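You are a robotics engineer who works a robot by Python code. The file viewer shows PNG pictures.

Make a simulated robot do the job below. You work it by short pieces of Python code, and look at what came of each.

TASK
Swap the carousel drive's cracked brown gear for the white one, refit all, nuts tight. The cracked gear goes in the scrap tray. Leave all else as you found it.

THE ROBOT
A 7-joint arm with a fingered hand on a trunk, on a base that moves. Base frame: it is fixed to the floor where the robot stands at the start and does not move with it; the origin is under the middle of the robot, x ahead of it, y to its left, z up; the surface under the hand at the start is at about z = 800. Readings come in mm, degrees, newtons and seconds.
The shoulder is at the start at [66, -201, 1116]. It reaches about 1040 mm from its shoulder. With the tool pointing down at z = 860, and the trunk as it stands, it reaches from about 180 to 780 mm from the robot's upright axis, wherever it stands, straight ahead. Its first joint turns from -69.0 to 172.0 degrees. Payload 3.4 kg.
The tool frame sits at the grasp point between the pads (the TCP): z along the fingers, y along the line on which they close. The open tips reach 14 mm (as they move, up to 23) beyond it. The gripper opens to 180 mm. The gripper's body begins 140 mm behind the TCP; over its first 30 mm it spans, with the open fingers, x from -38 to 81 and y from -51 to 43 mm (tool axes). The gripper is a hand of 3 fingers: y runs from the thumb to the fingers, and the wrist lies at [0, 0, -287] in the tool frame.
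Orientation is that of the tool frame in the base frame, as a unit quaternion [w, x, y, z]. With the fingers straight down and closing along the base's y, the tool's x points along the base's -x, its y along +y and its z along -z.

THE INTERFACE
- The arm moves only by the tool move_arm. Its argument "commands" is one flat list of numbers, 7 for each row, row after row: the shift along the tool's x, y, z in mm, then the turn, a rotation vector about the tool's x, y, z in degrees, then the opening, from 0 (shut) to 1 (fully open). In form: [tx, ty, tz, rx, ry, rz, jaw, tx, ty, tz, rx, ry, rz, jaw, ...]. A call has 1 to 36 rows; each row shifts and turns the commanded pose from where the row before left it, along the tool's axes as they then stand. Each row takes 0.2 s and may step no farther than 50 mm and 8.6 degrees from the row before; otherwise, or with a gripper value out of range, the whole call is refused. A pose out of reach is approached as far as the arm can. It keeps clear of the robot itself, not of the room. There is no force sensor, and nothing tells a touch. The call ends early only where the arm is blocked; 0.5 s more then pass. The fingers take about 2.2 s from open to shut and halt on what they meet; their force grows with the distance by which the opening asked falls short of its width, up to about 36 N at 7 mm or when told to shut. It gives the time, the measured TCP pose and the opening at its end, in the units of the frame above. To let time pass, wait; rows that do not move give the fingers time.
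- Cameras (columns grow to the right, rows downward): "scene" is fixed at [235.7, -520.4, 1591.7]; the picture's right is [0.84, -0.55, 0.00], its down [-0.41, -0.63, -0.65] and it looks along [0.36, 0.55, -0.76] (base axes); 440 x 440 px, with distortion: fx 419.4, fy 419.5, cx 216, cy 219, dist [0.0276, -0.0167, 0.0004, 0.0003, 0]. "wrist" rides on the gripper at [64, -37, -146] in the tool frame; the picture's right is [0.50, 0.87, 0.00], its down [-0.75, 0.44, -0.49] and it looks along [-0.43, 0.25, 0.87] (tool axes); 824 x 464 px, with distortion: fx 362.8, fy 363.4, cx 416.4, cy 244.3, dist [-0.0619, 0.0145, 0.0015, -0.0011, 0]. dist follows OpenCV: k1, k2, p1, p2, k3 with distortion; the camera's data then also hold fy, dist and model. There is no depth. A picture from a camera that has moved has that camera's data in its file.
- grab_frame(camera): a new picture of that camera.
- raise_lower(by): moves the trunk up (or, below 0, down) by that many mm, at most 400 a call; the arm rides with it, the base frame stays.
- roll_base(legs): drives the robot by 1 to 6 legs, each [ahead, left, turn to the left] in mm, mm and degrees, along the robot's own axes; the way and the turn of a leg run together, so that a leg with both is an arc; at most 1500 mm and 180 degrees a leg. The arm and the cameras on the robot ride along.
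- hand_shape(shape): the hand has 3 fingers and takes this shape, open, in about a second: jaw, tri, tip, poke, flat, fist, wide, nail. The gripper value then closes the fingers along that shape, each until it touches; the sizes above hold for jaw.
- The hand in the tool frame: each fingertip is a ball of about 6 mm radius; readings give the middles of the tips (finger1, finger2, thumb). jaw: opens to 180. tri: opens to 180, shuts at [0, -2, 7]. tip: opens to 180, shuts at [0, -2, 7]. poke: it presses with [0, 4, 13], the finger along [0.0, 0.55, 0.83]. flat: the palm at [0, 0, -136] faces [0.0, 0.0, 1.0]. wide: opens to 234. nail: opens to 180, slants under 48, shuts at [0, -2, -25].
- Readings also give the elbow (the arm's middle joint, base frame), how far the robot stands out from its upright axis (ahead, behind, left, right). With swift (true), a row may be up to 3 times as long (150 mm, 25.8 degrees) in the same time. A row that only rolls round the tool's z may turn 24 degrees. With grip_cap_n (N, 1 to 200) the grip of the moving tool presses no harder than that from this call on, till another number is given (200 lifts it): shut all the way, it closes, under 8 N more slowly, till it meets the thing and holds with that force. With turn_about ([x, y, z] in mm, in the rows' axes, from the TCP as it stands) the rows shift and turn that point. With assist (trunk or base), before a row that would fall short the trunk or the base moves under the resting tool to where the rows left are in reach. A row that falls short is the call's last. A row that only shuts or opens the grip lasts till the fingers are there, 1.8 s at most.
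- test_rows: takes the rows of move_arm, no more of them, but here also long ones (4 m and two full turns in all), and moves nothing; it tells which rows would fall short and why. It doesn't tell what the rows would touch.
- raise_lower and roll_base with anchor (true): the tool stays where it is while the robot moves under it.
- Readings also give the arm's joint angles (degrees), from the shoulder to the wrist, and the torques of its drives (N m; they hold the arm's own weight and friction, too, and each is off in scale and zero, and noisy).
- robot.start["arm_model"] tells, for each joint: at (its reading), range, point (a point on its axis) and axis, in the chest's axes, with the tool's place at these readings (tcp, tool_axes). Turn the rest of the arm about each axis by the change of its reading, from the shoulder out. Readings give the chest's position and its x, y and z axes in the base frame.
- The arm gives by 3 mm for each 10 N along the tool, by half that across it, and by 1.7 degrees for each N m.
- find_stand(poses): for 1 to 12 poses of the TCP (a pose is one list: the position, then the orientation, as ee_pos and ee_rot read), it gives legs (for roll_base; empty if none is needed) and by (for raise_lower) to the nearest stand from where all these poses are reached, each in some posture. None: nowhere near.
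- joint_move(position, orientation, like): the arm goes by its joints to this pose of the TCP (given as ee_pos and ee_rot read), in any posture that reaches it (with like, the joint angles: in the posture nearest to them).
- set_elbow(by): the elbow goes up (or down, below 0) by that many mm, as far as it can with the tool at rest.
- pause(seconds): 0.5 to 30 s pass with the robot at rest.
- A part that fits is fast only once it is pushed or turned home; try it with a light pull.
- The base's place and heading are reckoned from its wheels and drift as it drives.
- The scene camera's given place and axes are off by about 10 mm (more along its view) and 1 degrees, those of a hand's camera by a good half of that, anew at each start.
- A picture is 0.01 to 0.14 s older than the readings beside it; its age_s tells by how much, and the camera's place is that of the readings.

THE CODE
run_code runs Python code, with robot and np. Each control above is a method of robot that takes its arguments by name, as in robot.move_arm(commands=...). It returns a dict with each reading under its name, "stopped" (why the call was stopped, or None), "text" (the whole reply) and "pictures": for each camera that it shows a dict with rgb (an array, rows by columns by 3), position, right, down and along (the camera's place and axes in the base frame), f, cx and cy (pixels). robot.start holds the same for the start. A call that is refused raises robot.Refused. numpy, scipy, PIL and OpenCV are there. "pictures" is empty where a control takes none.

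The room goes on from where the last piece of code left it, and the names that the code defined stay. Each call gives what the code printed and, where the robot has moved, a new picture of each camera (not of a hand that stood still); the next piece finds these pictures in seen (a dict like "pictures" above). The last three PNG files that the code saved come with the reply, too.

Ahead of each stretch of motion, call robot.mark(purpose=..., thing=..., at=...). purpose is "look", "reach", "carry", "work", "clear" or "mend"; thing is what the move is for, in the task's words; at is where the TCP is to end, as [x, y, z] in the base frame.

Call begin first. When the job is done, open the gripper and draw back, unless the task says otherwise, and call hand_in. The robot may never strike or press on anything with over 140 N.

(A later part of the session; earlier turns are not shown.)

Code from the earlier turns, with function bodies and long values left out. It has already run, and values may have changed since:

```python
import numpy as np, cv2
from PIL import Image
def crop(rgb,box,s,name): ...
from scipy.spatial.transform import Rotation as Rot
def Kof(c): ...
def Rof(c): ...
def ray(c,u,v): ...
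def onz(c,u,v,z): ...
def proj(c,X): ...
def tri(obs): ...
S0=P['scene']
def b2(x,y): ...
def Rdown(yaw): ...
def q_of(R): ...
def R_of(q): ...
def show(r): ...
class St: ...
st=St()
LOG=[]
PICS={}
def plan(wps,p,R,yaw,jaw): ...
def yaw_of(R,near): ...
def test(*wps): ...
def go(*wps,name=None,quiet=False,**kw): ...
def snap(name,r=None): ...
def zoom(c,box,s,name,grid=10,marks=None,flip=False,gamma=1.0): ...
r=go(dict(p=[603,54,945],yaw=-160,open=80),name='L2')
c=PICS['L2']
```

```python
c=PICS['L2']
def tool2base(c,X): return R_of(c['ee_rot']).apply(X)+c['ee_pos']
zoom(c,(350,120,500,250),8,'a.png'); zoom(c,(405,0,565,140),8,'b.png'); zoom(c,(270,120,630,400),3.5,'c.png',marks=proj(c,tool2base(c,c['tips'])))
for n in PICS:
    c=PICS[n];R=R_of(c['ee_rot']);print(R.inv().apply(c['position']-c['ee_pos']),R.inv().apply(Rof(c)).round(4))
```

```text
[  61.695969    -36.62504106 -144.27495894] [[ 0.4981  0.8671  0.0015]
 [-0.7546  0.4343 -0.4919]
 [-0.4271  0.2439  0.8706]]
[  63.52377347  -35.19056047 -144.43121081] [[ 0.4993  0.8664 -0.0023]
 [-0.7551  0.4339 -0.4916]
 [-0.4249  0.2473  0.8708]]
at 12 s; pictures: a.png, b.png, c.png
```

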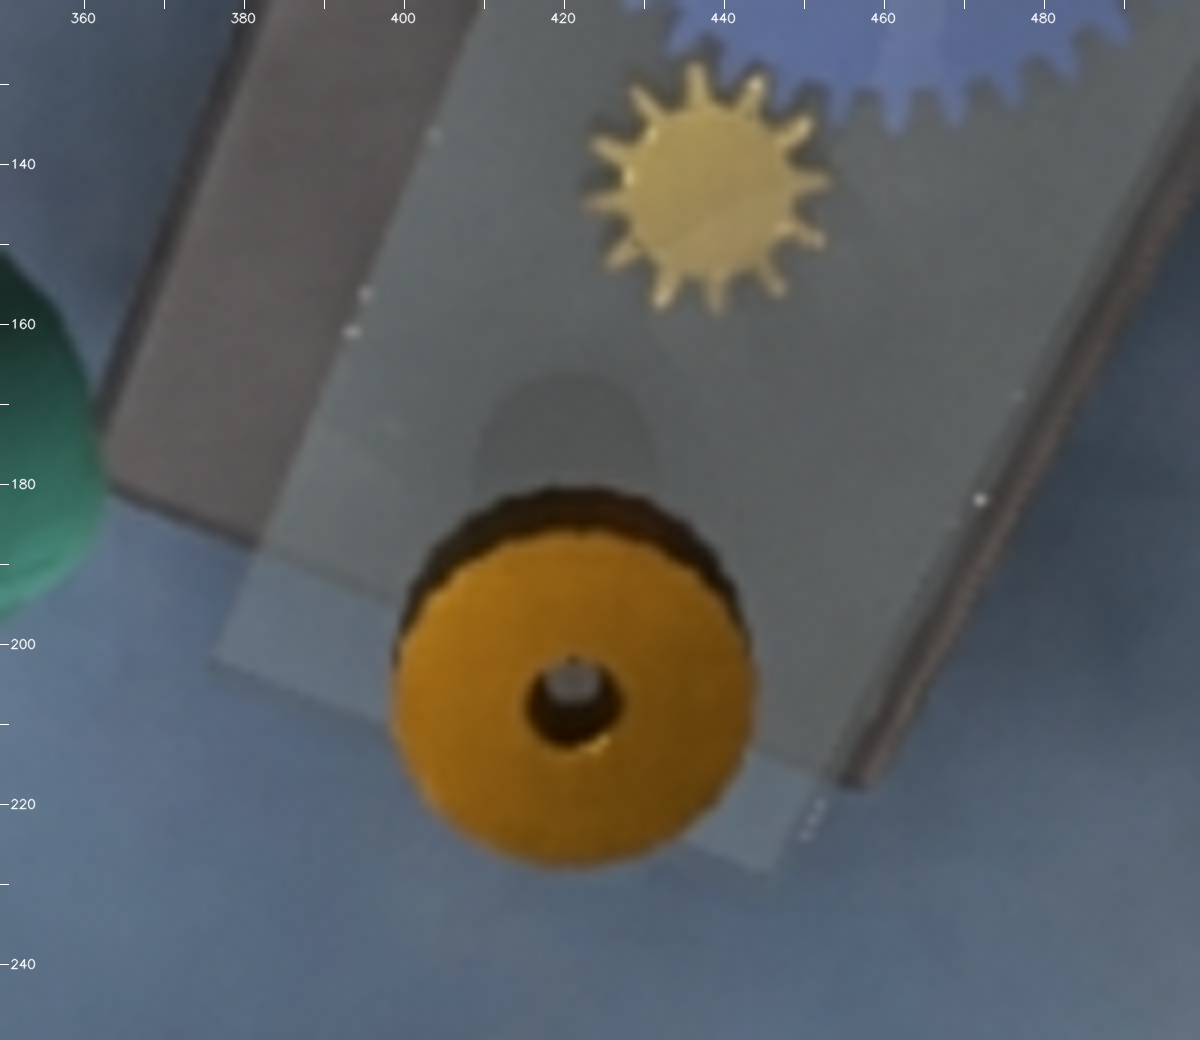

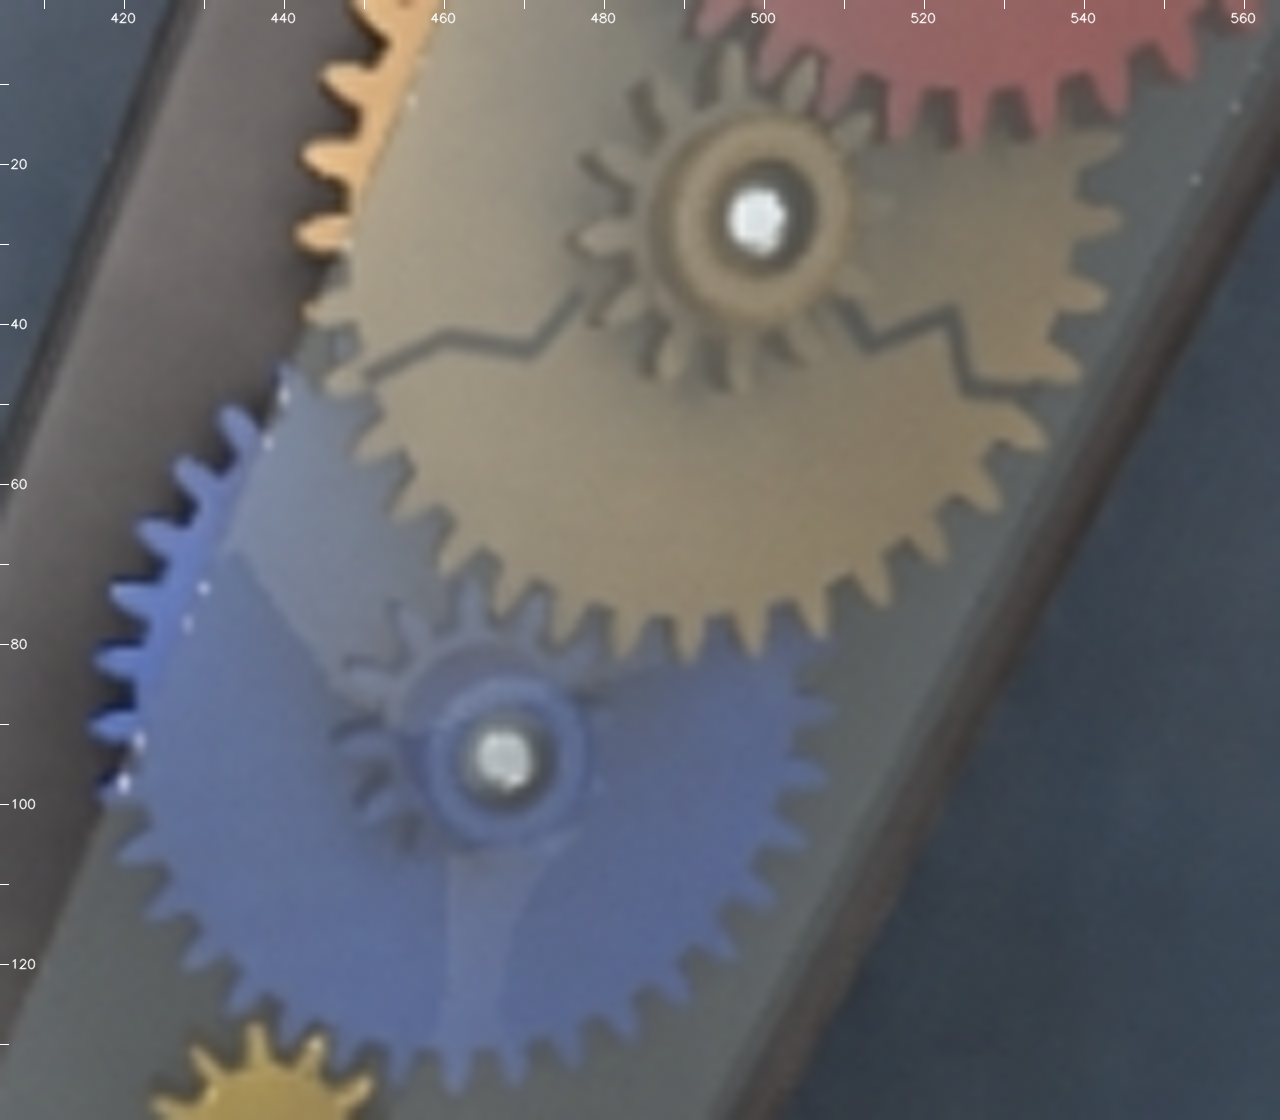

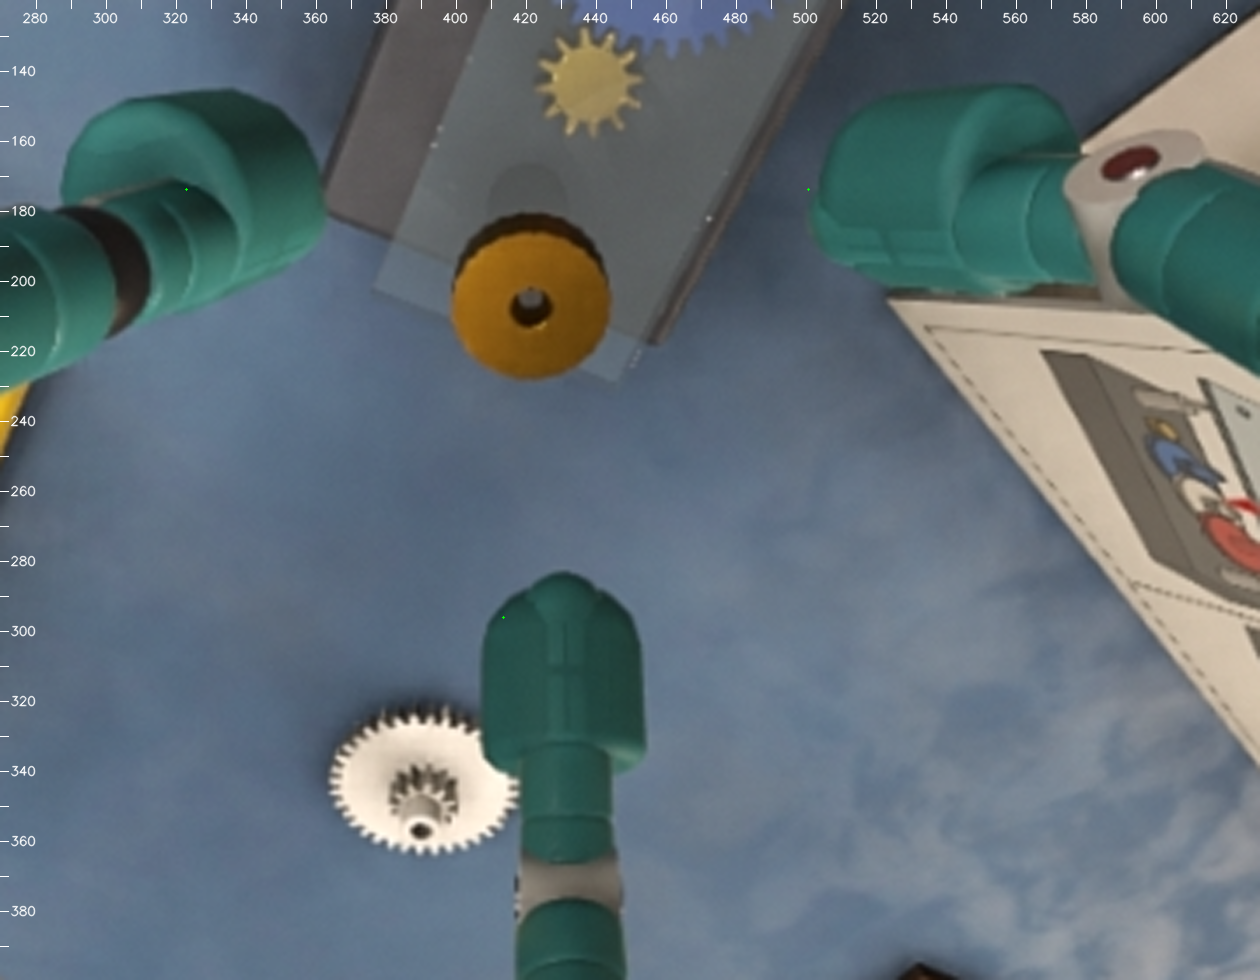

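```python
def tiles(items,name,half=16,s=10,cols=4,gamma=1.0):
    out=[]
    for lab,c,u,v in items:
        x0,y0=int(round(u))-half,int(round(v))-half
        pad=cv2.copyMakeBorder(c['rgb'],100,100,100,100,cv2.BORDER_CONSTANT)
        im=cv2.resize(np.ascontiguousarray(pad[y0+100:y0+100+2*half,x0+100:x0+100+2*half]),None,fx=s,fy=s,interpolation=cv2.INTER_CUBIC)
        if gamma!=1: im=(255*(im/255.)**gamma).astype(np.uint8)
        x,y=int((u-x0+.5)*s-.5),int((v-y0+.5)*s-.5)
        cv2.drawMarker(im,(x,y),(0,255,0),cv2.MARKER_CROSS,9,1)
        cv2.putText(im,f'{lab} {u:.1f},{v:.1f}',(3,14),0,.45,(255,255,0),1,cv2.LINE_AA); cv2.rectangle(im,(0,0),(im.shape[1]-1,im.shape[0]-1),(255,255,255),1)
        out.append(im)
    while len(out)%cols: out.append(np.zeros_like(out[0]))
    Image.fromarray(np.vstack([np.hstack(out[i:i+cols]) for i in range(0,len(out),cols)])).save(name)
A,B=PICS['L1'],PICS['L2']
tiles([('bd1',A,341,290),('bd1',B,524,205),('bd2',A,488,349),('bd2',B,746,37),('wood',A,7,346),('wood',B,533,396),('white',B,389.9,356.8),('white',A,168,252),
('f2',B,430.5,295),('f1',B,515,182),('th',B,348,178),('f2',A,429,371)],'a.png')
zoom(B,(280,135,380,215),12,'b.png');zoom(B,(490,135,590,215),12,'c.png')
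```

```text
at 12 s; pictures: a.png, b.png, c.png
```

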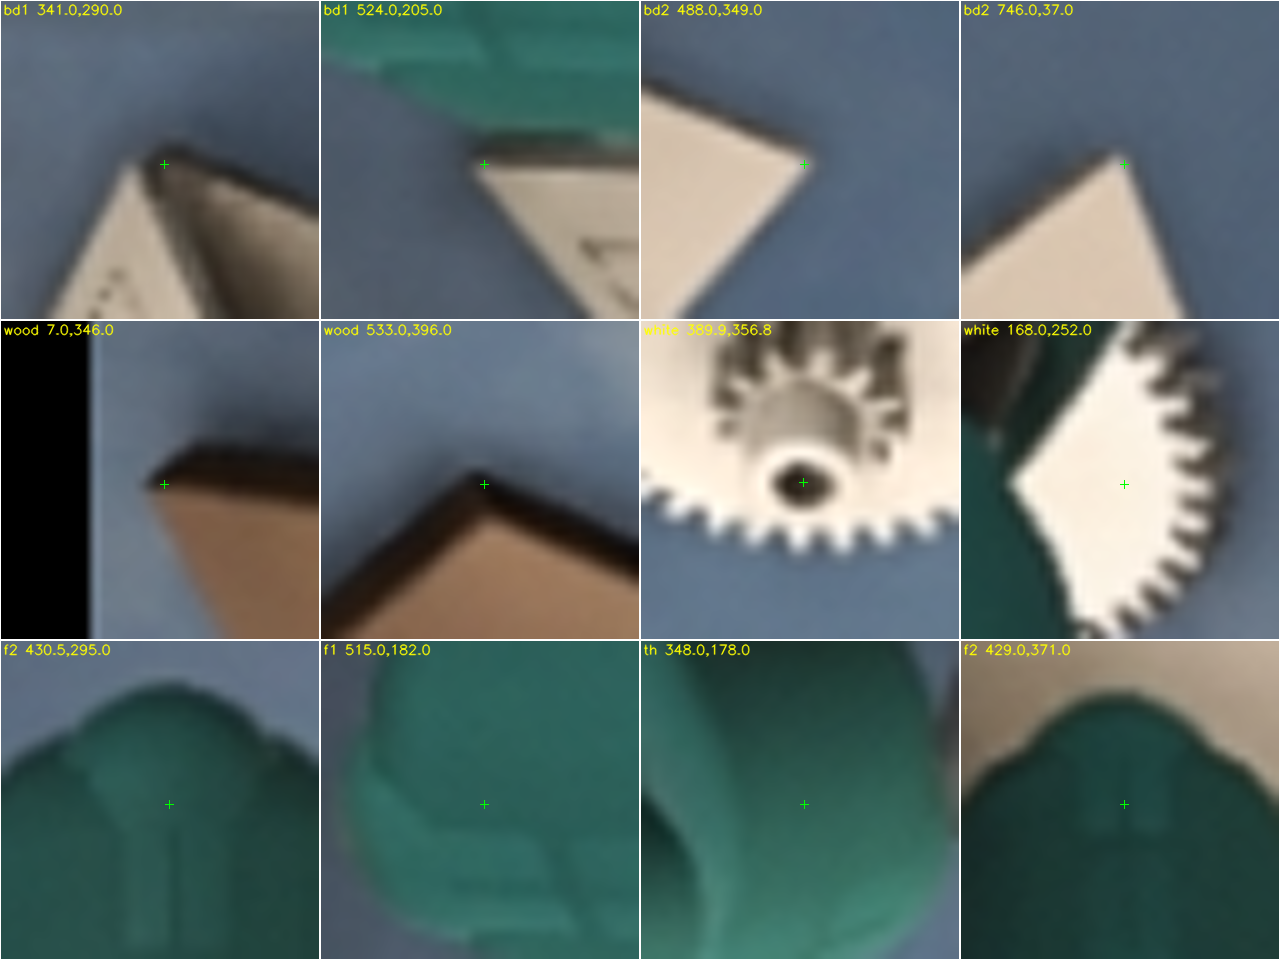

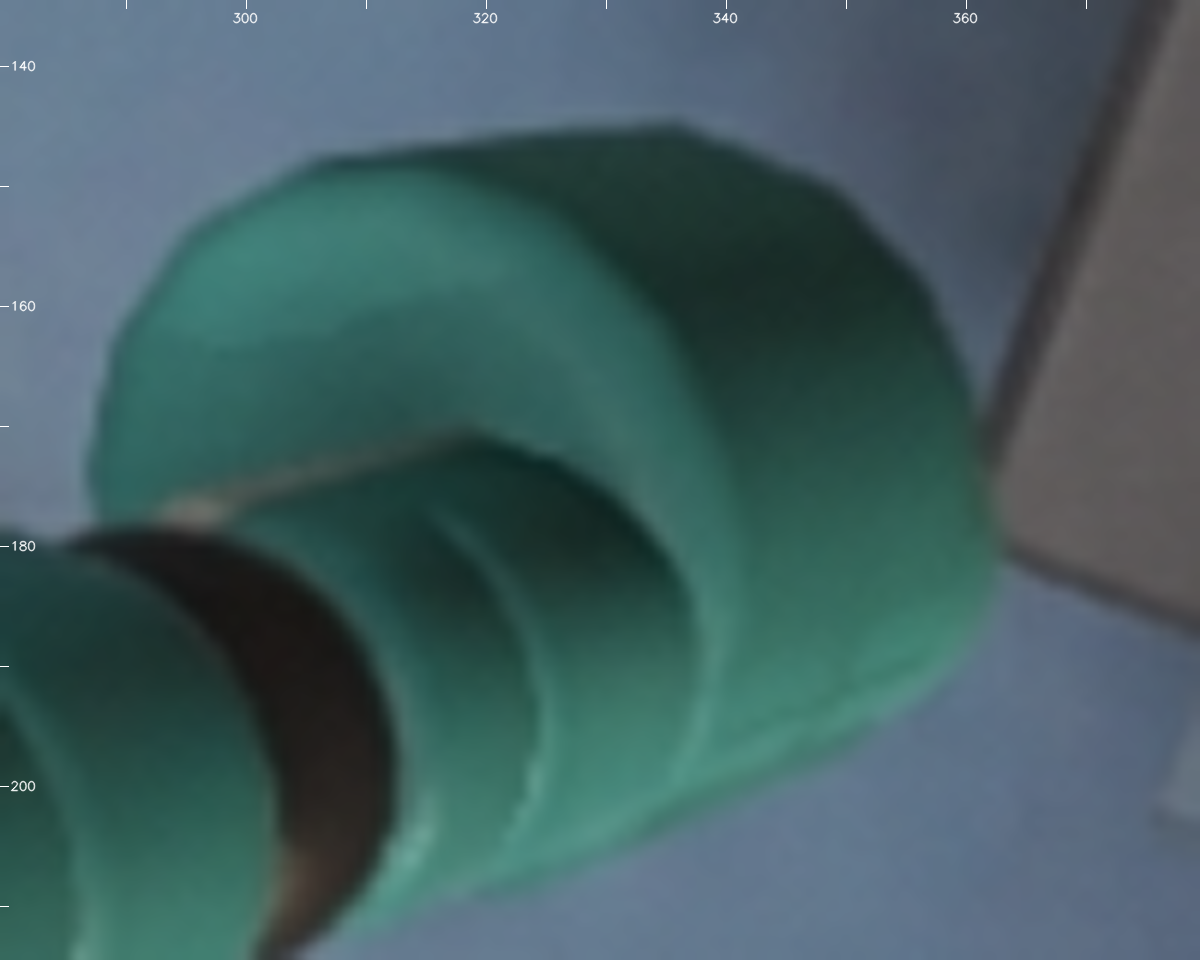

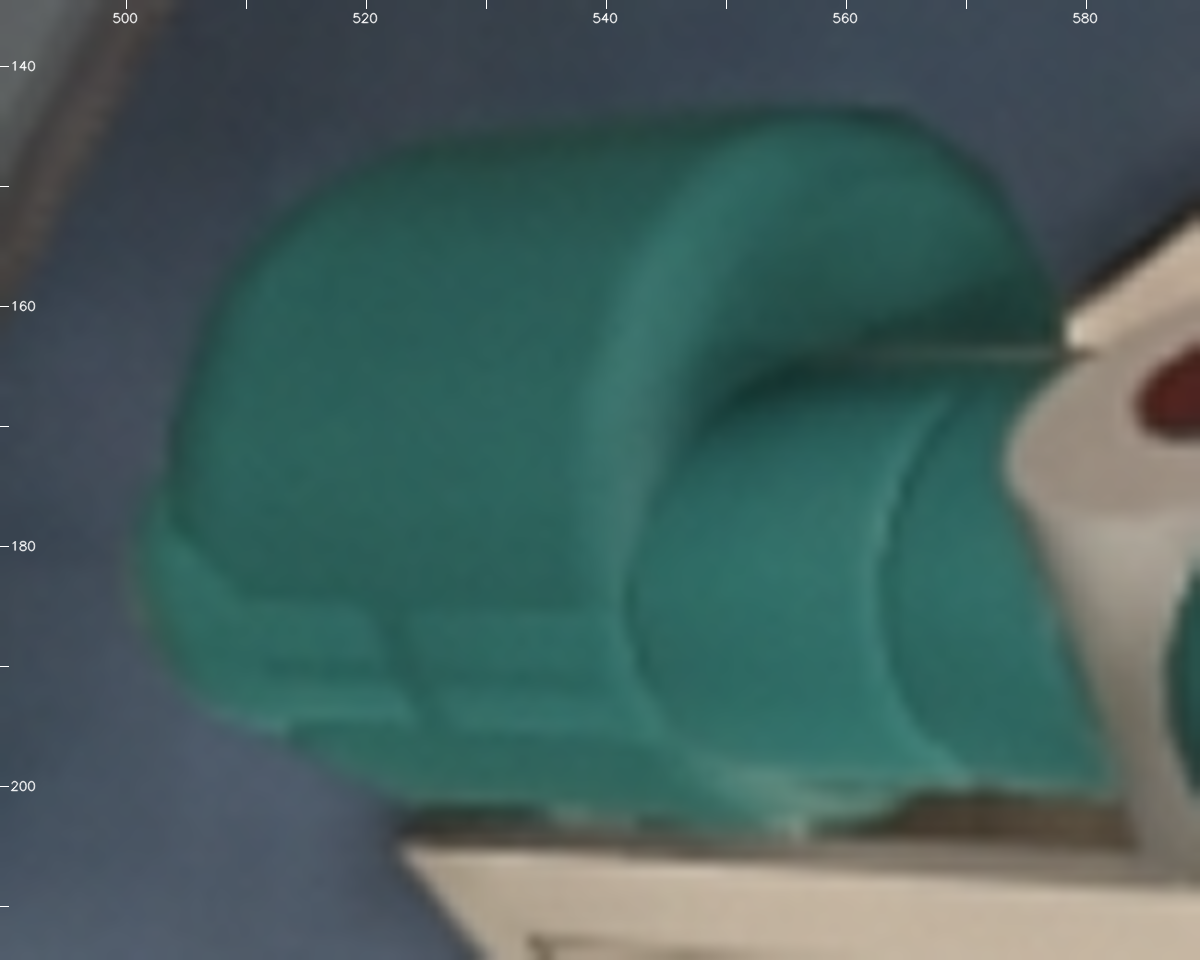

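```python
from scipy.optimize import least_squares
KW=Kof(A);DW=np.array(A['dist'])
# nominal camera in tool
_r=np.array([0.5,0.866,0]);_a=np.array([-0.4262,0.2461,0.8705]);_a-=_r*(_a@_r)/(_r@_r);_r/=np.linalg.norm(_r);_a/=np.linalg.norm(_a)
RC0=Rot.from_matrix(np.array([_r,np.cross(_a,_r),_a]).T); TC0=np.array([63.7,-36.8,-145.])
def pcam(Xc):
    Xc=np.atleast_2d(Xc);x=Xc[:,0]/Xc[:,2];y=Xc[:,1]/Xc[:,2];r2=x*x+y*y;k1,k2,p1,p2,_=DW;g=1+k1*r2+k2*r2*r2
    return np.c_[KW[0,0]*(x*g+2*p1*x*y+p2*(r2+2*x*x))+KW[0,2],KW[1,1]*(y*g+p1*(r2+2*y*y)+2*p2*x*y)+KW[1,2]]
def toolpose_meas(n):
    c=PICS[n]; R1=R_of(c['ee_rot']);p1=c['ee_pos']
    R2=Rot.from_matrix(Rof(c).T)*RC0.inv(); p2=c['position']-R2.apply(TC0)
    return p1,R1,p2,R2
for n in PICS:
    p1,R1,p2,R2=toolpose_meas(n);print(n,p1,p2.round(1),np.degrees((R2*R1.inv()).as_rotvec()).round(2))
OBS={'L1':dict(n1=(307.4,259.3),brass=(354.7,232.8),sb=(396.6,249.2),sm=(442.6,251.6),red=(494.7,273.8),n2=(551.1,271.1),c1t=(297.1,182.3),bd1=(337.9,289.3),bd2=(489,349),wood=(5.2,346.2),woodb=(10.5,342)),
'L2':dict(n1=(421.4,207.2),brass=(437.9,143.2),sb=(467.8,94.4),sm=(499.2,26.9),bd1=(522.8,205.2),bd2=(745.6,35.7),wood=(533.3,399),woodb=(532.3,394.7),c1t=(361,179.6))}
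TOBS=[((-38.7,22.3,8.2),(430.8,295),1.0),((-83.8,48.2,7.5),(428.3,369.8),1.0),((38.3,22.2,7.7),(515.3,181.5),1.5),((-0.1,-45,7.1),(343,178),5)]
CAM={};PT={};POSE={}
def ba(views=None,sp=0.6,sr=0.15,verbose=True,extra=None):
    views=views or list(OBS)
    names=sorted({k for n in views for k in OBS[n] if sum(k in OBS[m] for m in views)>=2})
    base={}
    for n in views:
        p1,R1,p2,R2=toolpose_meas(n); base[n]=((p1+p2)/2,Rot.from_rotvec(0.5*(R2*R1.inv()).as_rotvec())*R1)
    X0=[PT[k] if k in PT else tri([(PICS[n],*OBS[n][k][:2]) for n in views if k in OBS[n]])[0] for k in names]
    x0=np.r_[np.zeros(6+6*len(views)),np.ravel(X0)]
    def unpack(x):
        Rc=RC0*Rot.from_rotvec(np.radians(x[3:6]));tc=TC0+x[:3]
        ps={n:(base[n][0]+x[6+6*i:9+6*i],Rot.from_rotvec(np.radians(x[9+6*i:12+6*i]))*base[n][1]) for i,n in enumerate(views)}
        return Rc,tc,ps,dict(zip(names,x[6+6*len(views):].reshape(-1,3)))
    def res(x,pr=False):
        Rc,tc,ps,X=unpack(x);o=[x[:3]/6,x[3:6]/0.7]
        for i,n in enumerate(views):
            o+=[x[6+6*i:9+6*i]/sp,x[9+6*i:12+6*i]/sr]
            ks=[k for k in OBS[n] if k in X]
            if not ks: continue
            p,R=ps[n];e=pcam(Rc.inv().apply(R.inv().apply(np.array([X[k] for k in ks])-p)-tc))-np.array([OBS[n][k][:2] for k in ks])
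            sg=np.array([OBS[n][k][2] if len(OBS[n][k])>2 else 0.4 for k in ks])
            o.append((e/sg[:,None]).ravel())
            if pr: print(n,'dpose',x[6+6*i:12+6*i].round(2),{k:tuple(float(a) for a in v.round(1)) for k,v in zip(ks,e)})
        for Xt,uv,s in TOBS:
            e=pcam(Rc.inv().apply(np.array(Xt)-tc))[0]-uv;o.append(e/s)
            if pr: print('tip',e.round(1),end=' ')
        if extra: o.append(np.array(extra(X)))
        return np.concatenate(o)
    s=least_squares(res,x0,loss='soft_l1',f_scale=2.0)
    Rc,tc,ps,X=unpack(s.x);CAM.update(R=Rc,t=tc);PT.update(X);POSE.update(ps)
    sd=np.sqrt(np.diag(np.linalg.inv(s.jac.T@s.jac)))
    if verbose:
        res(s.x,True);print('\ncam',s.x[:6].round(2),sd[:6].round(2))
        for i,k in enumerate(names):print(k,X[k].round(1),sd[6+6*len(views)+3*i:][:3].round(1))
def cal(n):
    c=dict(PICS[n])
    if n in POSE: p,R=POSE[n]
    else:
        p1,R1,p2,R2=toolpose_meas(n);p=(p1+p2)/2;R=Rot.from_rotvec(0.5*(R2*R1.inv()).as_rotvec())*R1
    M=(R*CAM['R']).as_matrix();c.update(position=p+R.apply(CAM['t']),right=M[:,0],down=M[:,1],along=M[:,2],tp=p,tR=R);return c
ba()
print('n2',onz(cal('L1'),551.1,271.1,PT['n1'][2]))
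```

```text
L1 [632.5 150.6 977. ] [632.3 148.4 976.3] [-0.03  0.08 -0.13]
L2 [602.2  54.1 944. ] [602.9  52.4 943.4] [-0.06 -0.13 -0.04]
L1 dpose [-0.15 -1.18  5.16  0.02  0.1  -0.07] {'n1': (1.9, -0.6), 'brass': (-0.7, 0.2), 'sb': (0.8, -0.2), 'sm': (0.0, -0.0), 'c1t': (-1.0, 0.4), 'bd1': (-5.0, 0.7), 'bd2': (0.2, 0.0), 'wood': (-0.0, 0.0), 'woodb': (0.1, -0.3)}
L2 dpose [ 0.15  1.18 -5.16 -0.23 -0.05  0.09] {'n1': (0.0, 1.5), 'brass': (0.0, -0.5), 'sb': (-0.1, 0.4), 'sm': (-0.0, 0.0), 'bd1': (-0.0, -5.9), 'bd2': (-0.1, 0.1), 'wood': (-0.0, -0.0), 'woodb': (0.2, 0.5), 'c1t': (-0.0, -1.0)}
tip [0.6 2.6] tip [-0.5 -4.7] tip [ 2.1 -0.2] tip [8.8 5.2] 
cam [ -9.38 -25.64  -5.11   0.24   5.62   1.8 ] [1.35 1.44 1.9  0.29 0.35 0.46]
bd1 [658.  -82.6 732. ] [ 2.6 18.2 22.7]
bd2 [ 959.6 -108.5  687. ] [27.6 20.8 32.5]
brass [625.3  57.8 835.3] [0.9 2.4 7.3]
c1t [561.   68.1 813. ] [1.2 1.8 7.5]
n1 [595.2  48.4 889.3] [0.9 2.5 6.4]
sb [656.1  79.7 872.9] [1.5 2.2 6.7]
sm [687.4  98.5 880.3] [2.3 2.  6.7]
wood [ 744.2  573.7 1386.8] [ 8.1 11.9  8.9]
woodb [ 741.8  568.5 1388.6] [ 8.  11.8  9. ]
n2 [776.62018694 130.03755445 889.29739974]
at 12 s; pictures: none, as the robot has not moved
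```

```python
PT.clear();POSE.clear()
for k,z in dict(n1=890,brass=845,sb=875,sm=875,c1t=835,bd1=803,bd2=800,wood=810,woodb=800).items():
    PT[k]=onz(B,*OBS['L2'][k],z); print(k,PT[k].round(),onz(A,*OBS['L1'][k],z).round())
def ex(X): return [(X['woodb'][2]-800)/8,(X['bd2'][2]-X['woodb'][2])/2,(X['bd1'][2]-X['woodb'][2]-3)/2,(X['sb'][2]-X['sm'][2])/0.5]
ba(extra=ex)
print('n2',onz(cal('L1'),551.1,271.1,PT['n1'][2]))
```

```text
n1 [597.  40. 890.] [596.  46. 890.]
brass [623.  54. 845.] [622.  60. 845.]
sb [656.  71. 875.] [654.  80. 875.]
sm [688.  88. 875.] [686.  96. 875.]
c1t [562.  67. 835.] [561.  73. 835.]
bd1 [641. -43. 803.] [640. -36. 803.]
bd2 [839. -35. 800.] [837. -29. 800.]
wood [ 521. -261.  810.] [ 308. -328.  810.]
woodb [ 520. -266.  800.] [ 305. -333.  800.]
L1 dpose [ -0.28  -0.52 -22.16  -0.05   0.09   0.97] {'n1': (1.0, -3.4), 'brass': (-0.1, 0.1), 'sb': (5.4, -1.0), 'sm': (-0.3, 0.2), 'c1t': (-1.1, 1.1), 'bd1': (0.2, -0.6), 'bd2': (-3.6, 0.5), 'wood': (-0.0, 0.1), 'woodb': (0.2, 0.4)}
L2 dpose [  0.28   0.52   2.93  -0.29   0.17 -10.31] {'n1': (0.1, 4.7), 'brass': (-0.0, -0.1), 'sb': (0.1, 0.8), 'sm': (-0.0, -0.2), 'bd1': (0.1, 0.3), 'bd2': (-0.0, -0.3), 'wood': (-0.0, -0.2), 'woodb': (-0.5, 0.4), 'c1t': (-0.2, -11.1)}
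tip [-1.1 -0.7] tip [  0.7 -39.8] tip [ 6.5 40.3] tip [-4.3 45.2] 
cam [ 58.2  -35.93  56.93 -25.38  -1.46   0.52] [4.04 2.04 3.58 1.18 0.62 0.52]
bd1 [629.6  10.4 904.3] [1.9 2.9 3.3]
bd2 [727.4  70.  953.9] [2.9 4.9 4.1]
brass [620.6  63.2 885.3] [1.1 2.  3.9]
c1t [570.9  80.3 874.6] [1.4 1.3 3.7]
n1 [593.9  52.1 908.1] [1.6 1.7 4.3]
sb [653.6  75.2 894.1] [1.2 2.9 4.6]
sm [681.1  86.3 894.1] [1.7 3.4 4.7]
wood [ 260.2 -506.6  876.1] [27.7 65.1 22.9]
woodb [ 269.9 -489.3  873. ] [26.4 62.  22.5]
n2 [750.12072439 123.24877198 908.06218387]
at 12 s; pictures: none, as the robot has not moved
```

```python
for n in OBS:
    OBS[n].pop('wood',None);OBS[n].pop('woodb',None)
PT.clear();POSE.clear()
def ex(X): return [(X['bd2'][2]-800)/8,(X['bd1'][2]-X['bd2'][2]-3)/2,(X['sb'][2]-X['sm'][2])/0.5]
ba(extra=ex)
print('n2',onz(cal('L1'),551.1,271.1,PT['n1'][2]))
```

```text
L1 dpose [ 0.65  0.31 -0.14  0.02 -0.06  0.05] {'n1': (0.1, -0.0), 'brass': (0.2, -0.0), 'sb': (-0.0, 0.1), 'sm': (-0.0, -0.1), 'c1t': (0.2, -0.0), 'bd1': (-0.2, 0.2), 'bd2': (0.1, -0.1)}
L2 dpose [-0.65 -0.31  0.16  0.    0.04 -0.  ] {'n1': (-0.0, 0.1), 'brass': (-0.0, 0.1), 'sb': (-0.0, -0.0), 'sm': (0.0, 0.0), 'bd1': (-0.0, -0.2), 'bd2': (0.0, 0.1), 'c1t': (-0.0, 0.1)}
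tip [-1.7  3.3] tip [-0.6 -1.7] tip [ 3.3 -4.8] tip [-1.5 -1. ] 
cam [-2.65 -5.9   0.95 -0.04 -0.05  0.26] [1.16 1.54 1.46 0.22 0.37 0.39]
bd1 [635.  -40.6 798.4] [1.3 3.1 4.6]
bd2 [834.8 -33.  796.2] [4.1 4.  4.7]
brass [616.9  59.  845.4] [0.8 1.5 3.4]
c1t [555.8  71.9 833.9] [1.  1.2 3.5]
n1 [591.1  45.9 890.6] [0.8 1.5 2.9]
sb [650.1  75.2 869.1] [0.9 1.5 3.1]
sm [683.2  91.9 869.1] [1.3 1.6 3.1]
n2 [757.00053741 128.91946365 890.57941243]
at 12 s; pictures: none, as the robot has not moved
```

```python
def circ(cen,r,n=40): 
    a=np.linspace(0,2*np.pi,n,endpoint=False); return np.array(cen)+np.c_[r*np.cos(a),r*np.sin(a),0*a]
c=cal('L1');n1=PT['n1']
zoom(c,(280,210,340,285),14,'a.png',marks=proj(c,np.r_[circ(n1,13.2),circ(n1-[0,0,11],13.2)]))
robot.mark(purpose='reach',thing='near nut',at=[591.5,46,901])
r=go(dict(p=[591.7,46.4,915],yaw=-170,open=50,jnow=True,step=15),dict(p=[591.7,46.4,901.5],step=7),name='N1a')
c=cal('N1a')
zoom(c,(340,160,520,320),7,'b.png',marks=proj(c,np.r_[circ(n1,13.2),circ(n1-[0,0,11],13.2),[n1],c['tR'].apply(c['tips'])+c['tp']]))
```

```text
[N1a] t=13.1 stop=None cmd=[591.7  46.4 901.5] yaw=-170.0 | pos=[592.0, 47.7, 902.2] yaw=-169.9 tilt=[0.1  0.12] open=49.8
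   tips [[27.9, 16.1, 6.7], [-28.2, 15.5, 6.6], [-0.3, -31.4, 7.2]] 
   q [126.7, 79.5, -106.6, 132.2, 100.8, -94.9, 166.7] tau [8.62, -5.86, 10.65, -0.59, -1.0, 0.47, 0.14] elbow [466.9, -295.8, 1152.8]
at 13 s; pictures: scene, wrist, a.png, b.png
```

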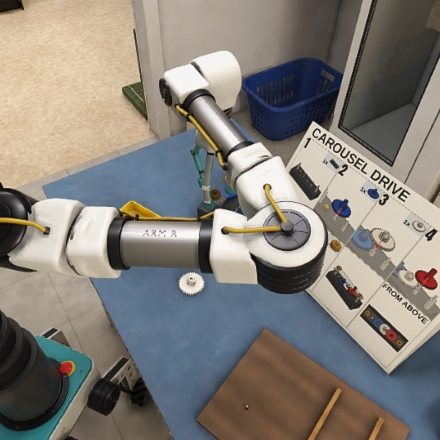

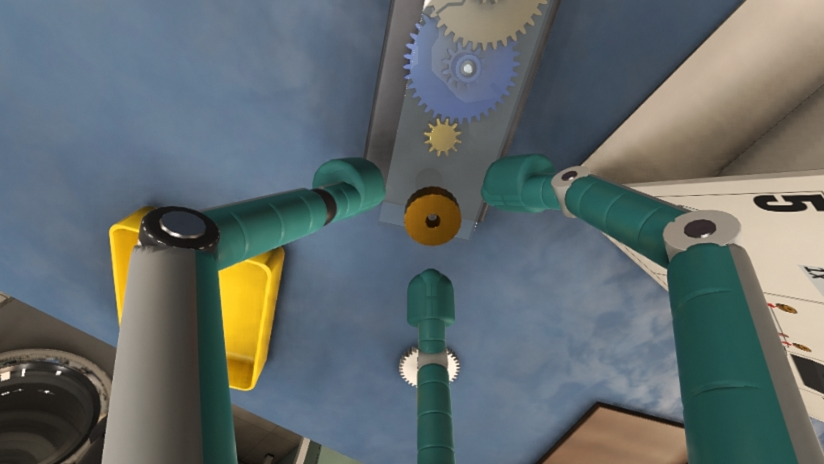

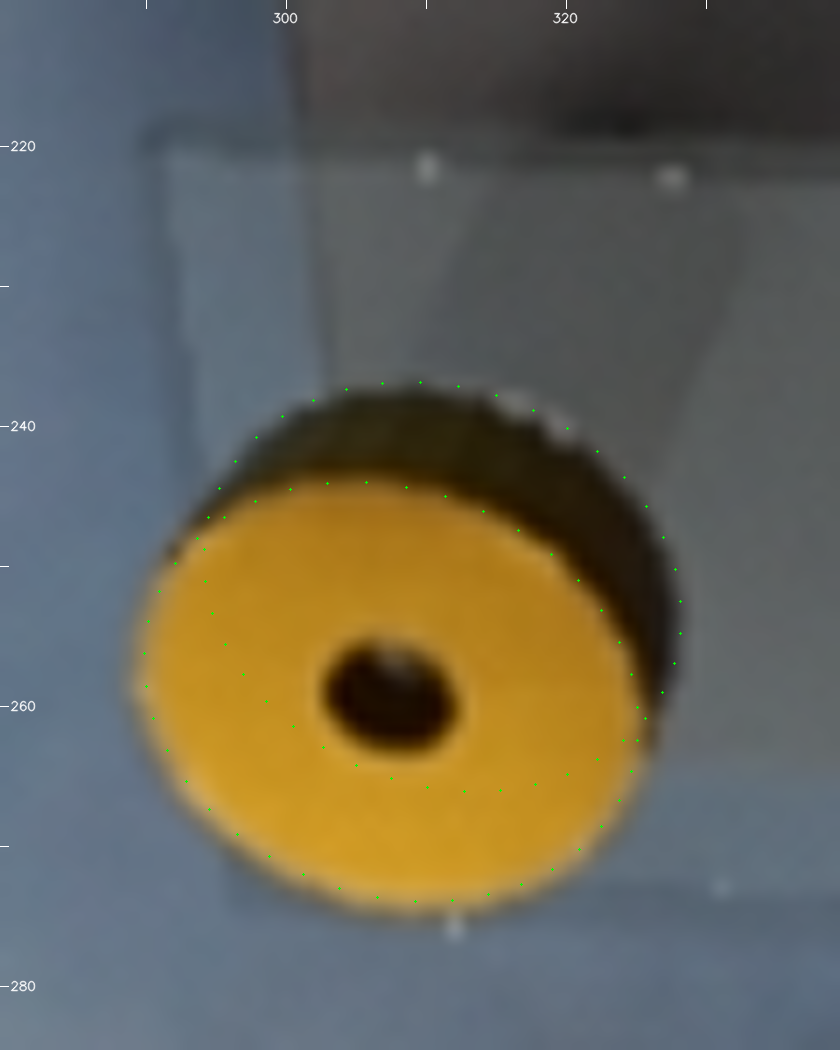

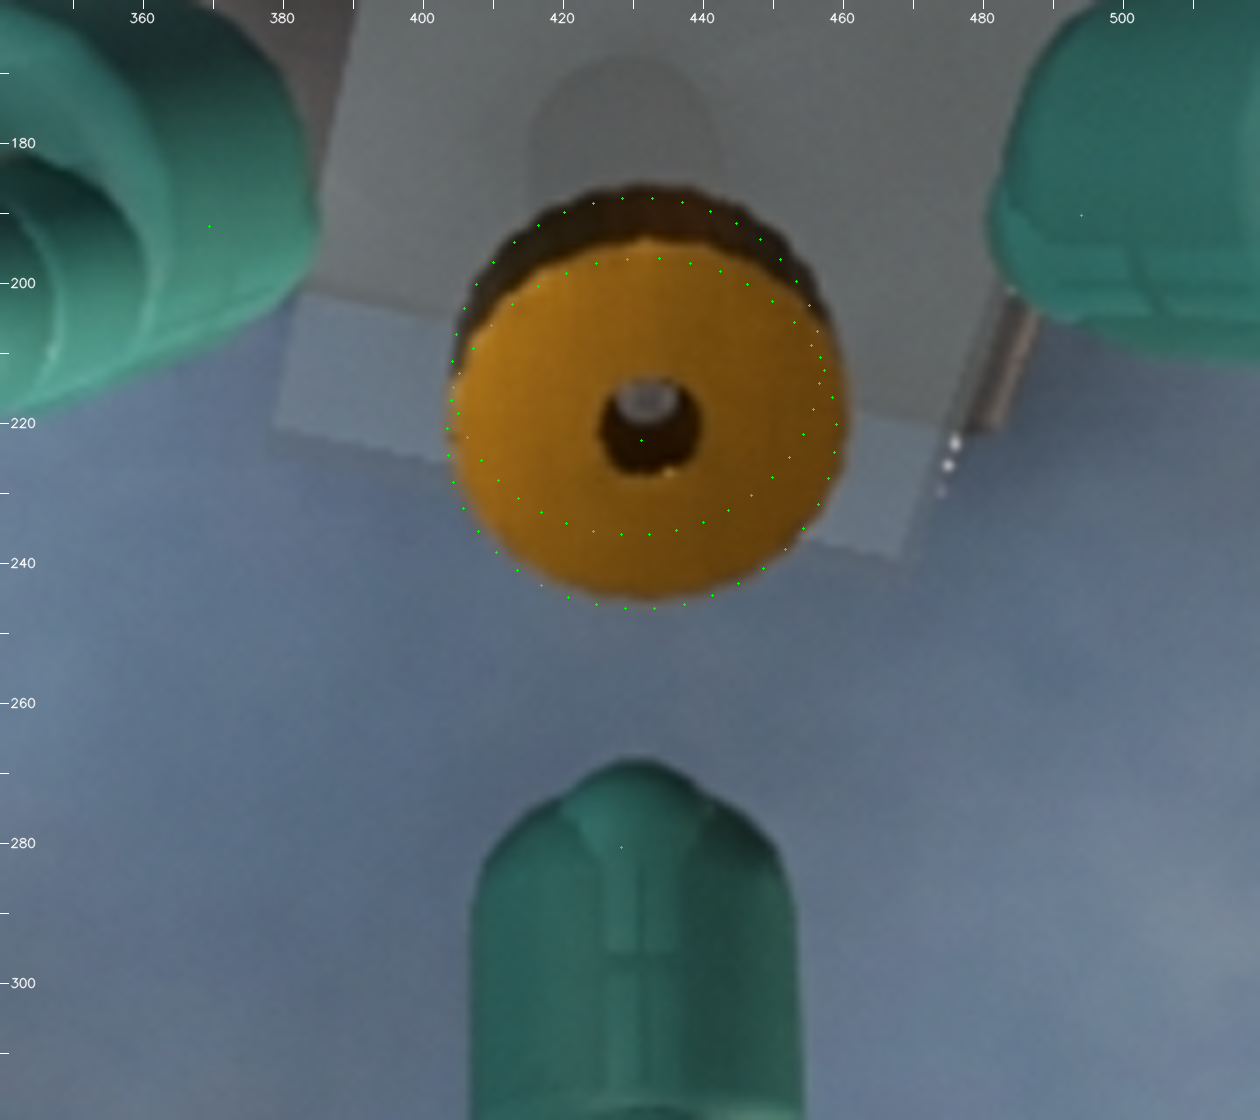

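```python
c=cal('N1a')
g={k:proj(c,PT[k])[0] for k in ['brass','sb','bd2','n1']}
print(g)
OBS['N1a']=dict(n1=(432.5,220.4),brass=(442.4,136.2),sb=(467.6,68.6))
tiles([(k,c,*OBS['N1a'][k]) for k in OBS['N1a']]+[('c2',c,482.5,221)],'a.png',half=22,s=7)
TOBS+= [((-28.2,15.5,6.6),(430.6,280.3),1.0),((27.9,16.1,6.7),(495,191),1.5)]
ba(extra=ex)
c=cal('N1a');print('tool',c['tp'],'nut in tool',c['tR'].inv().apply(PT['n1']-c['tp']))
```

```text
{'brass': array([441.02939418, 139.76380409]), 'sb': array([466.26058645,  72.15256371]), 'bd2': array([819.37322039, -72.18415165]), 'n1': array([431.18005349, 222.3735708 ])}
L1 dpose [ 0.87  0.32 -0.04  0.   -0.07  0.07] {'n1': (0.0, 0.0), 'brass': (0.4, -0.1), 'sb': (-0.0, 0.1), 'sm': (-0.0, -0.1), 'c1t': (0.2, -0.0), 'bd1': (-0.4, 0.2), 'bd2': (0.1, -0.1)}
L2 dpose [-0.11 -0.03  0.1   0.06 -0.03  0.02] {'n1': (-0.0, 0.3), 'brass': (0.1, -0.2), 'sb': (-0.1, -0.0), 'sm': (0.1, 0.0), 'bd1': (-0.0, -0.3), 'bd2': (0.0, 0.1), 'c1t': (-0.0, 0.1)}
N1a dpose [-0.69 -0.29 -0.04 -0.04  0.06 -0.02] {'n1': (-0.0, -0.2), 'brass': (-0.1, 0.4), 'sb': (0.1, -0.0)}
tip [-1.   3.2] tip [-0.4 -1.7] tip [ 4.8 -4.8] tip [-0.2 -1.5] tip [-1.5  0.2] tip [ 0.5 -0.7] 
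cam [-3.61 -7.2   1.19 -0.05  0.32  0.17] [0.89 1.26 1.25 0.21 0.34 0.32]
bd1 [636.2 -39.7 799.3] [1.1 2.6 3.9]
bd2 [835.9 -31.7 797.1] [3.7 3.3 4.1]
brass [617.7  59.8 846.8] [0.7 1.1 2.6]
c1t [556.8  72.3 835.2] [0.9 0.9 2.8]
n1 [591.7  46.8 892.1] [0.7 1.1 2.2]
sb [650.2  76.2 871.1] [0.7 1.1 2.4]
sm [683.   92.8 871.1] [1.  1.2 2.4]
tool [591.32228569  46.98140535 901.40070855] nut in tool [0.39343258 0.26766705 9.31024097]
at 13 s; pictures: a.png
```

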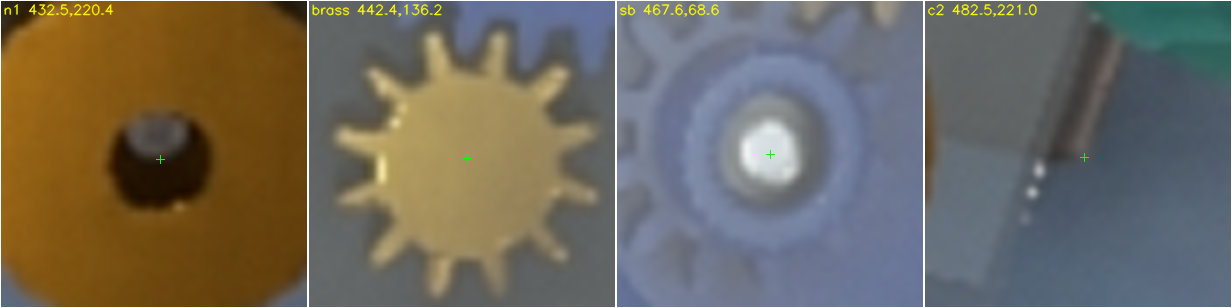

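```python
robot.mark(purpose='reach',thing='near nut',at=[592,46.2,896])
r=go(dict(p=[592.0,46.2,896],open=40),dict(open=0),name='N1g')
c=cal('N1g')
zoom(c,(340,150,520,310),7,'b.png',marks=proj(c,np.r_[circ(PT['n1'],13.2),[PT['n1']],c['tR'].apply(c['tips'])+c['tp']]))
```

```text
[N1g] t=14.9 stop=None cmd=[592.   46.2 896. ] yaw=-170.0 | pos=[592.3, 46.9, 893.7] yaw=-169.9 tilt=[-0.02  0.23] open=27.6
   tips [[10.9, 9.6, 5.5], [-10.4, 7.5, 5.0], [-0.7, -16.3, 5.1]] 
   q [125.9, 79.8, -106.9, 132.5, 99.9, -94.3, 166.7] tau [10.61, -5.44, 12.43, -1.05, -0.93, 0.08, 0.02] elbow [467.3, -298.9, 1155.1]
at 15 s; pictures: scene, wrist, b.png
```

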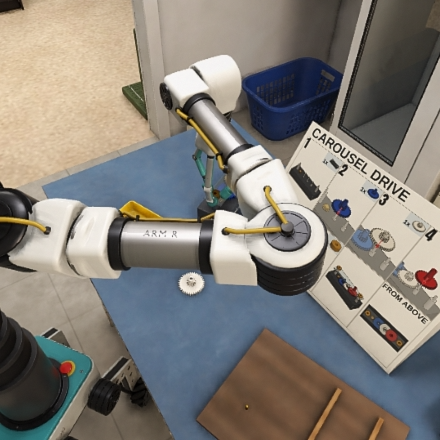

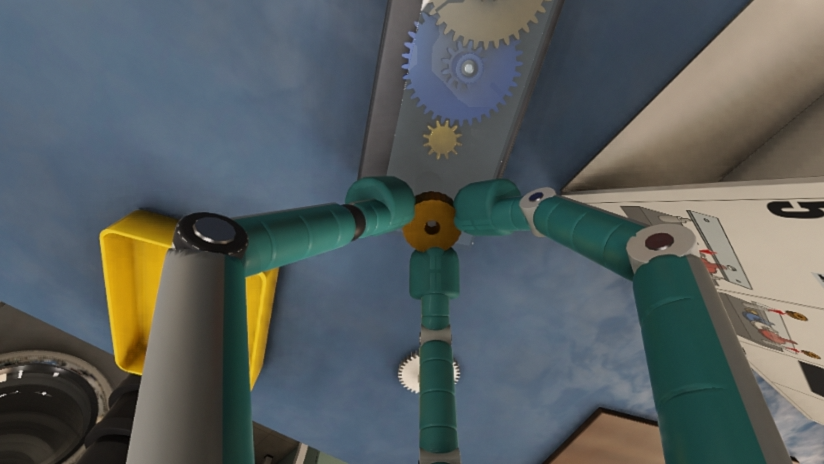

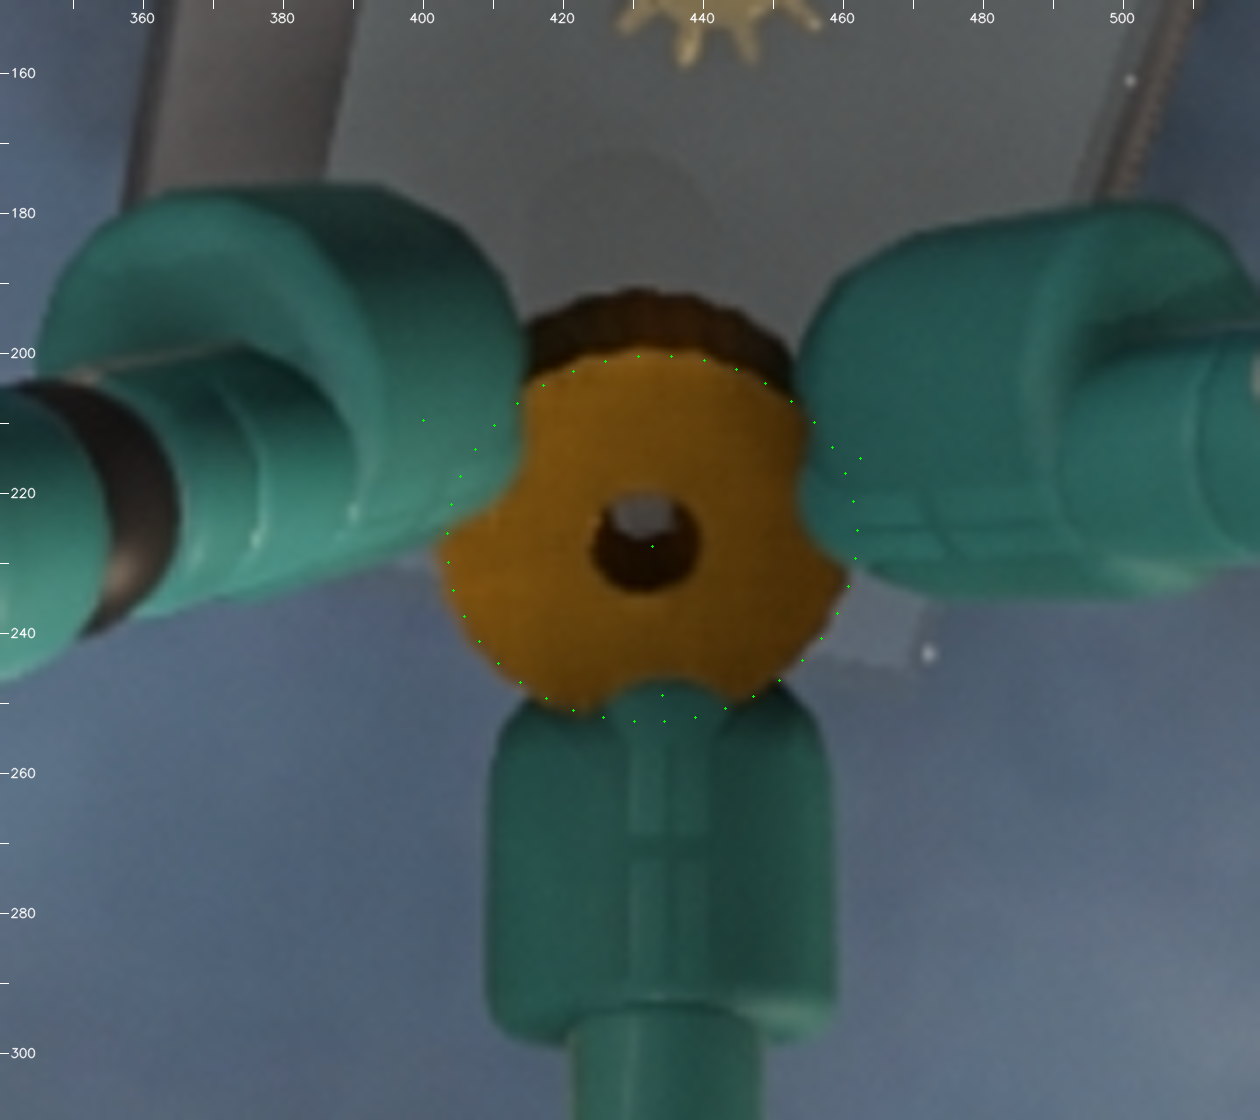

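```python
robot.mark(purpose='work',thing='near nut',at=[592,46.2,896])
r=go(dict(yaw=-150,ystep=7),dict(yaw=-80,ystep=14),name='N1r1')
c=cal('N1r1')
mk=lambda c:proj(c,np.r_[circ(PT['n1'],13.2),[PT[k] for k in ('n1','brass','sb','sm','c1t','bd1','bd2')]])
zoom(c,(300,130,700,330),3.2,'b.png',marks=mk(c))
```

```text
[N1r1] t=17.8 stop=None cmd=[592.   46.2 896. ] yaw=-80.0 | pos=[594.2, 46.7, 894.5] yaw=-79.7 tilt=[-0.06 -0.25] open=27.7
   tips [[12.8, 8.3, 5.1], [-10.0, 7.7, 5.9], [-0.6, -17.7, 4.9]] 
   q [121.5, 80.0, -102.1, 132.5, 99.2, -95.1, 76.5] tau [9.29, -4.36, 10.65, 0.22, 0.17, -0.4, 0.1] elbow [470.4, -297.0, 1146.4]
at 18 s; pictures: scene, wrist, b.png
```

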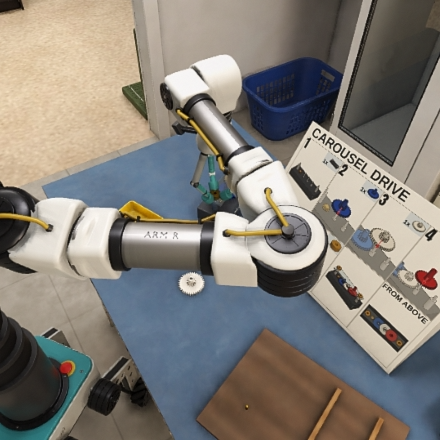

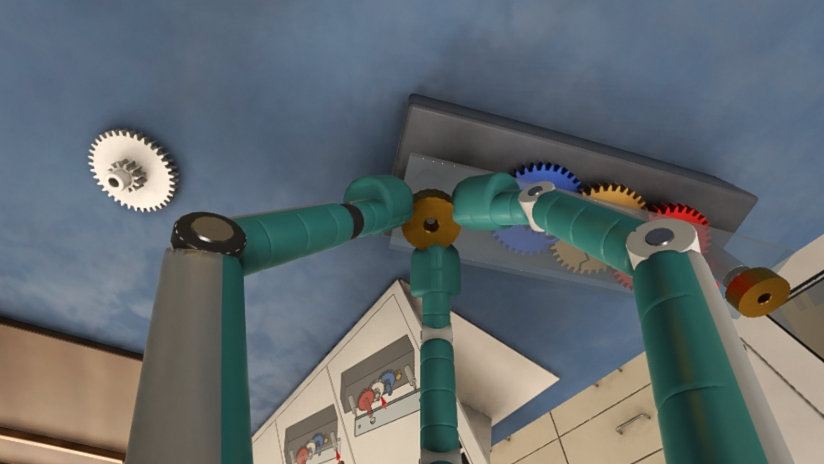

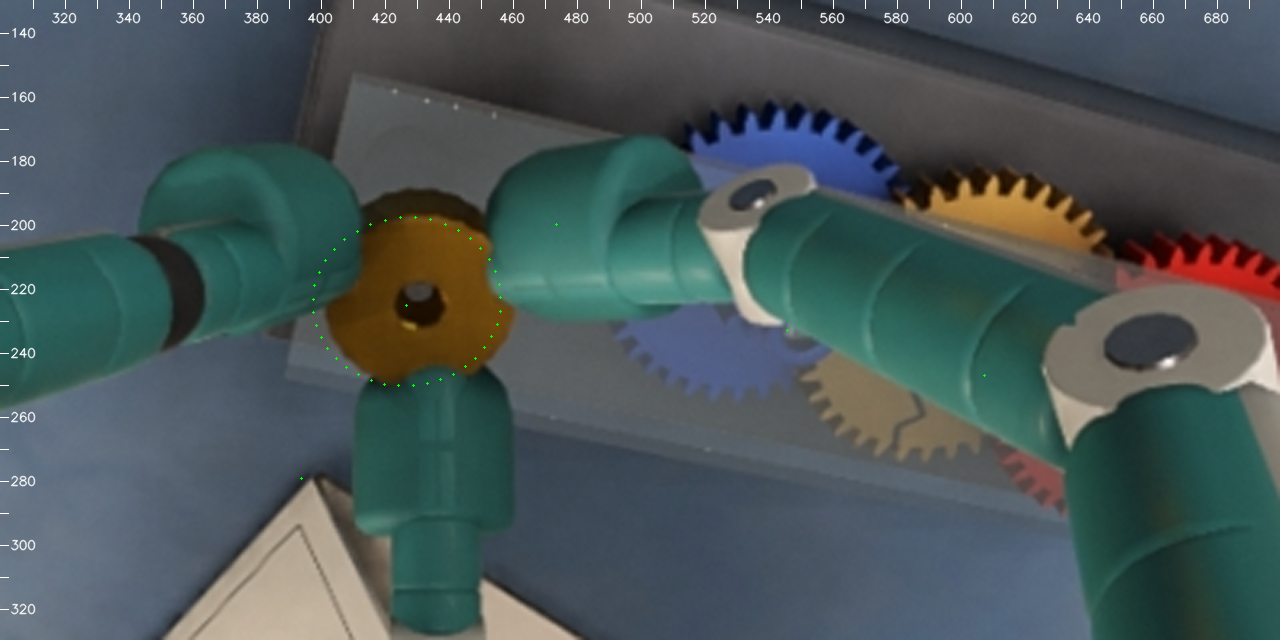

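```python
r=go(dict(yaw=30,ystep=20),name='N1r2')
r=go(dict(yaw=160,ystep=20),name='N1r3')
Image.fromarray(PICS['N1r2']['rgb']).save('a.png')
tiles([(n,PICS[n],431,224) for n in ['N1g','N1r1','N1r2','N1r3']],'b.png',half=40,s=7,cols=2,gamma=0.7)
```

```text
[N1r2] t=19.6 stop=None cmd=[592.   46.2 896. ] yaw=30.0 | pos=[592.0, 46.6, 895.6] yaw=30.1 tilt=[ 0.17 -0.19] open=28.0
   tips [[12.0, 7.1, 5.5], [-11.0, 7.4, 4.8], [-0.6, -17.7, 4.9]] 
   q [115.0, 80.4, -95.7, 132.5, 98.7, -95.8, -33.3] tau [10.29, -2.86, 12.62, -2.05, -1.96, -0.67, 0.12] elbow [467.6, -296.5, 1145.1]
[N1r3] t=21.6 stop=None cmd=[592.   46.2 896. ] yaw=160.0 | pos=[591.6, 43.9, 894.5] yaw=160.4 tilt=[-0.34  0.06] open=27.9
   tips [[11.6, 7.4, 4.7], [-11.0, 7.4, 4.8], [-0.6, -17.7, 4.9]] 
   q [106.6, 80.3, -86.6, 132.4, 98.4, -97.9, -163.2] tau [11.32, -3.12, 14.27, -1.85, -2.85, 2.16, 0.1] elbow [467.6, -295.1, 1134.6]
at 22 s; pictures: scene, wrist, a.png, b.png
```

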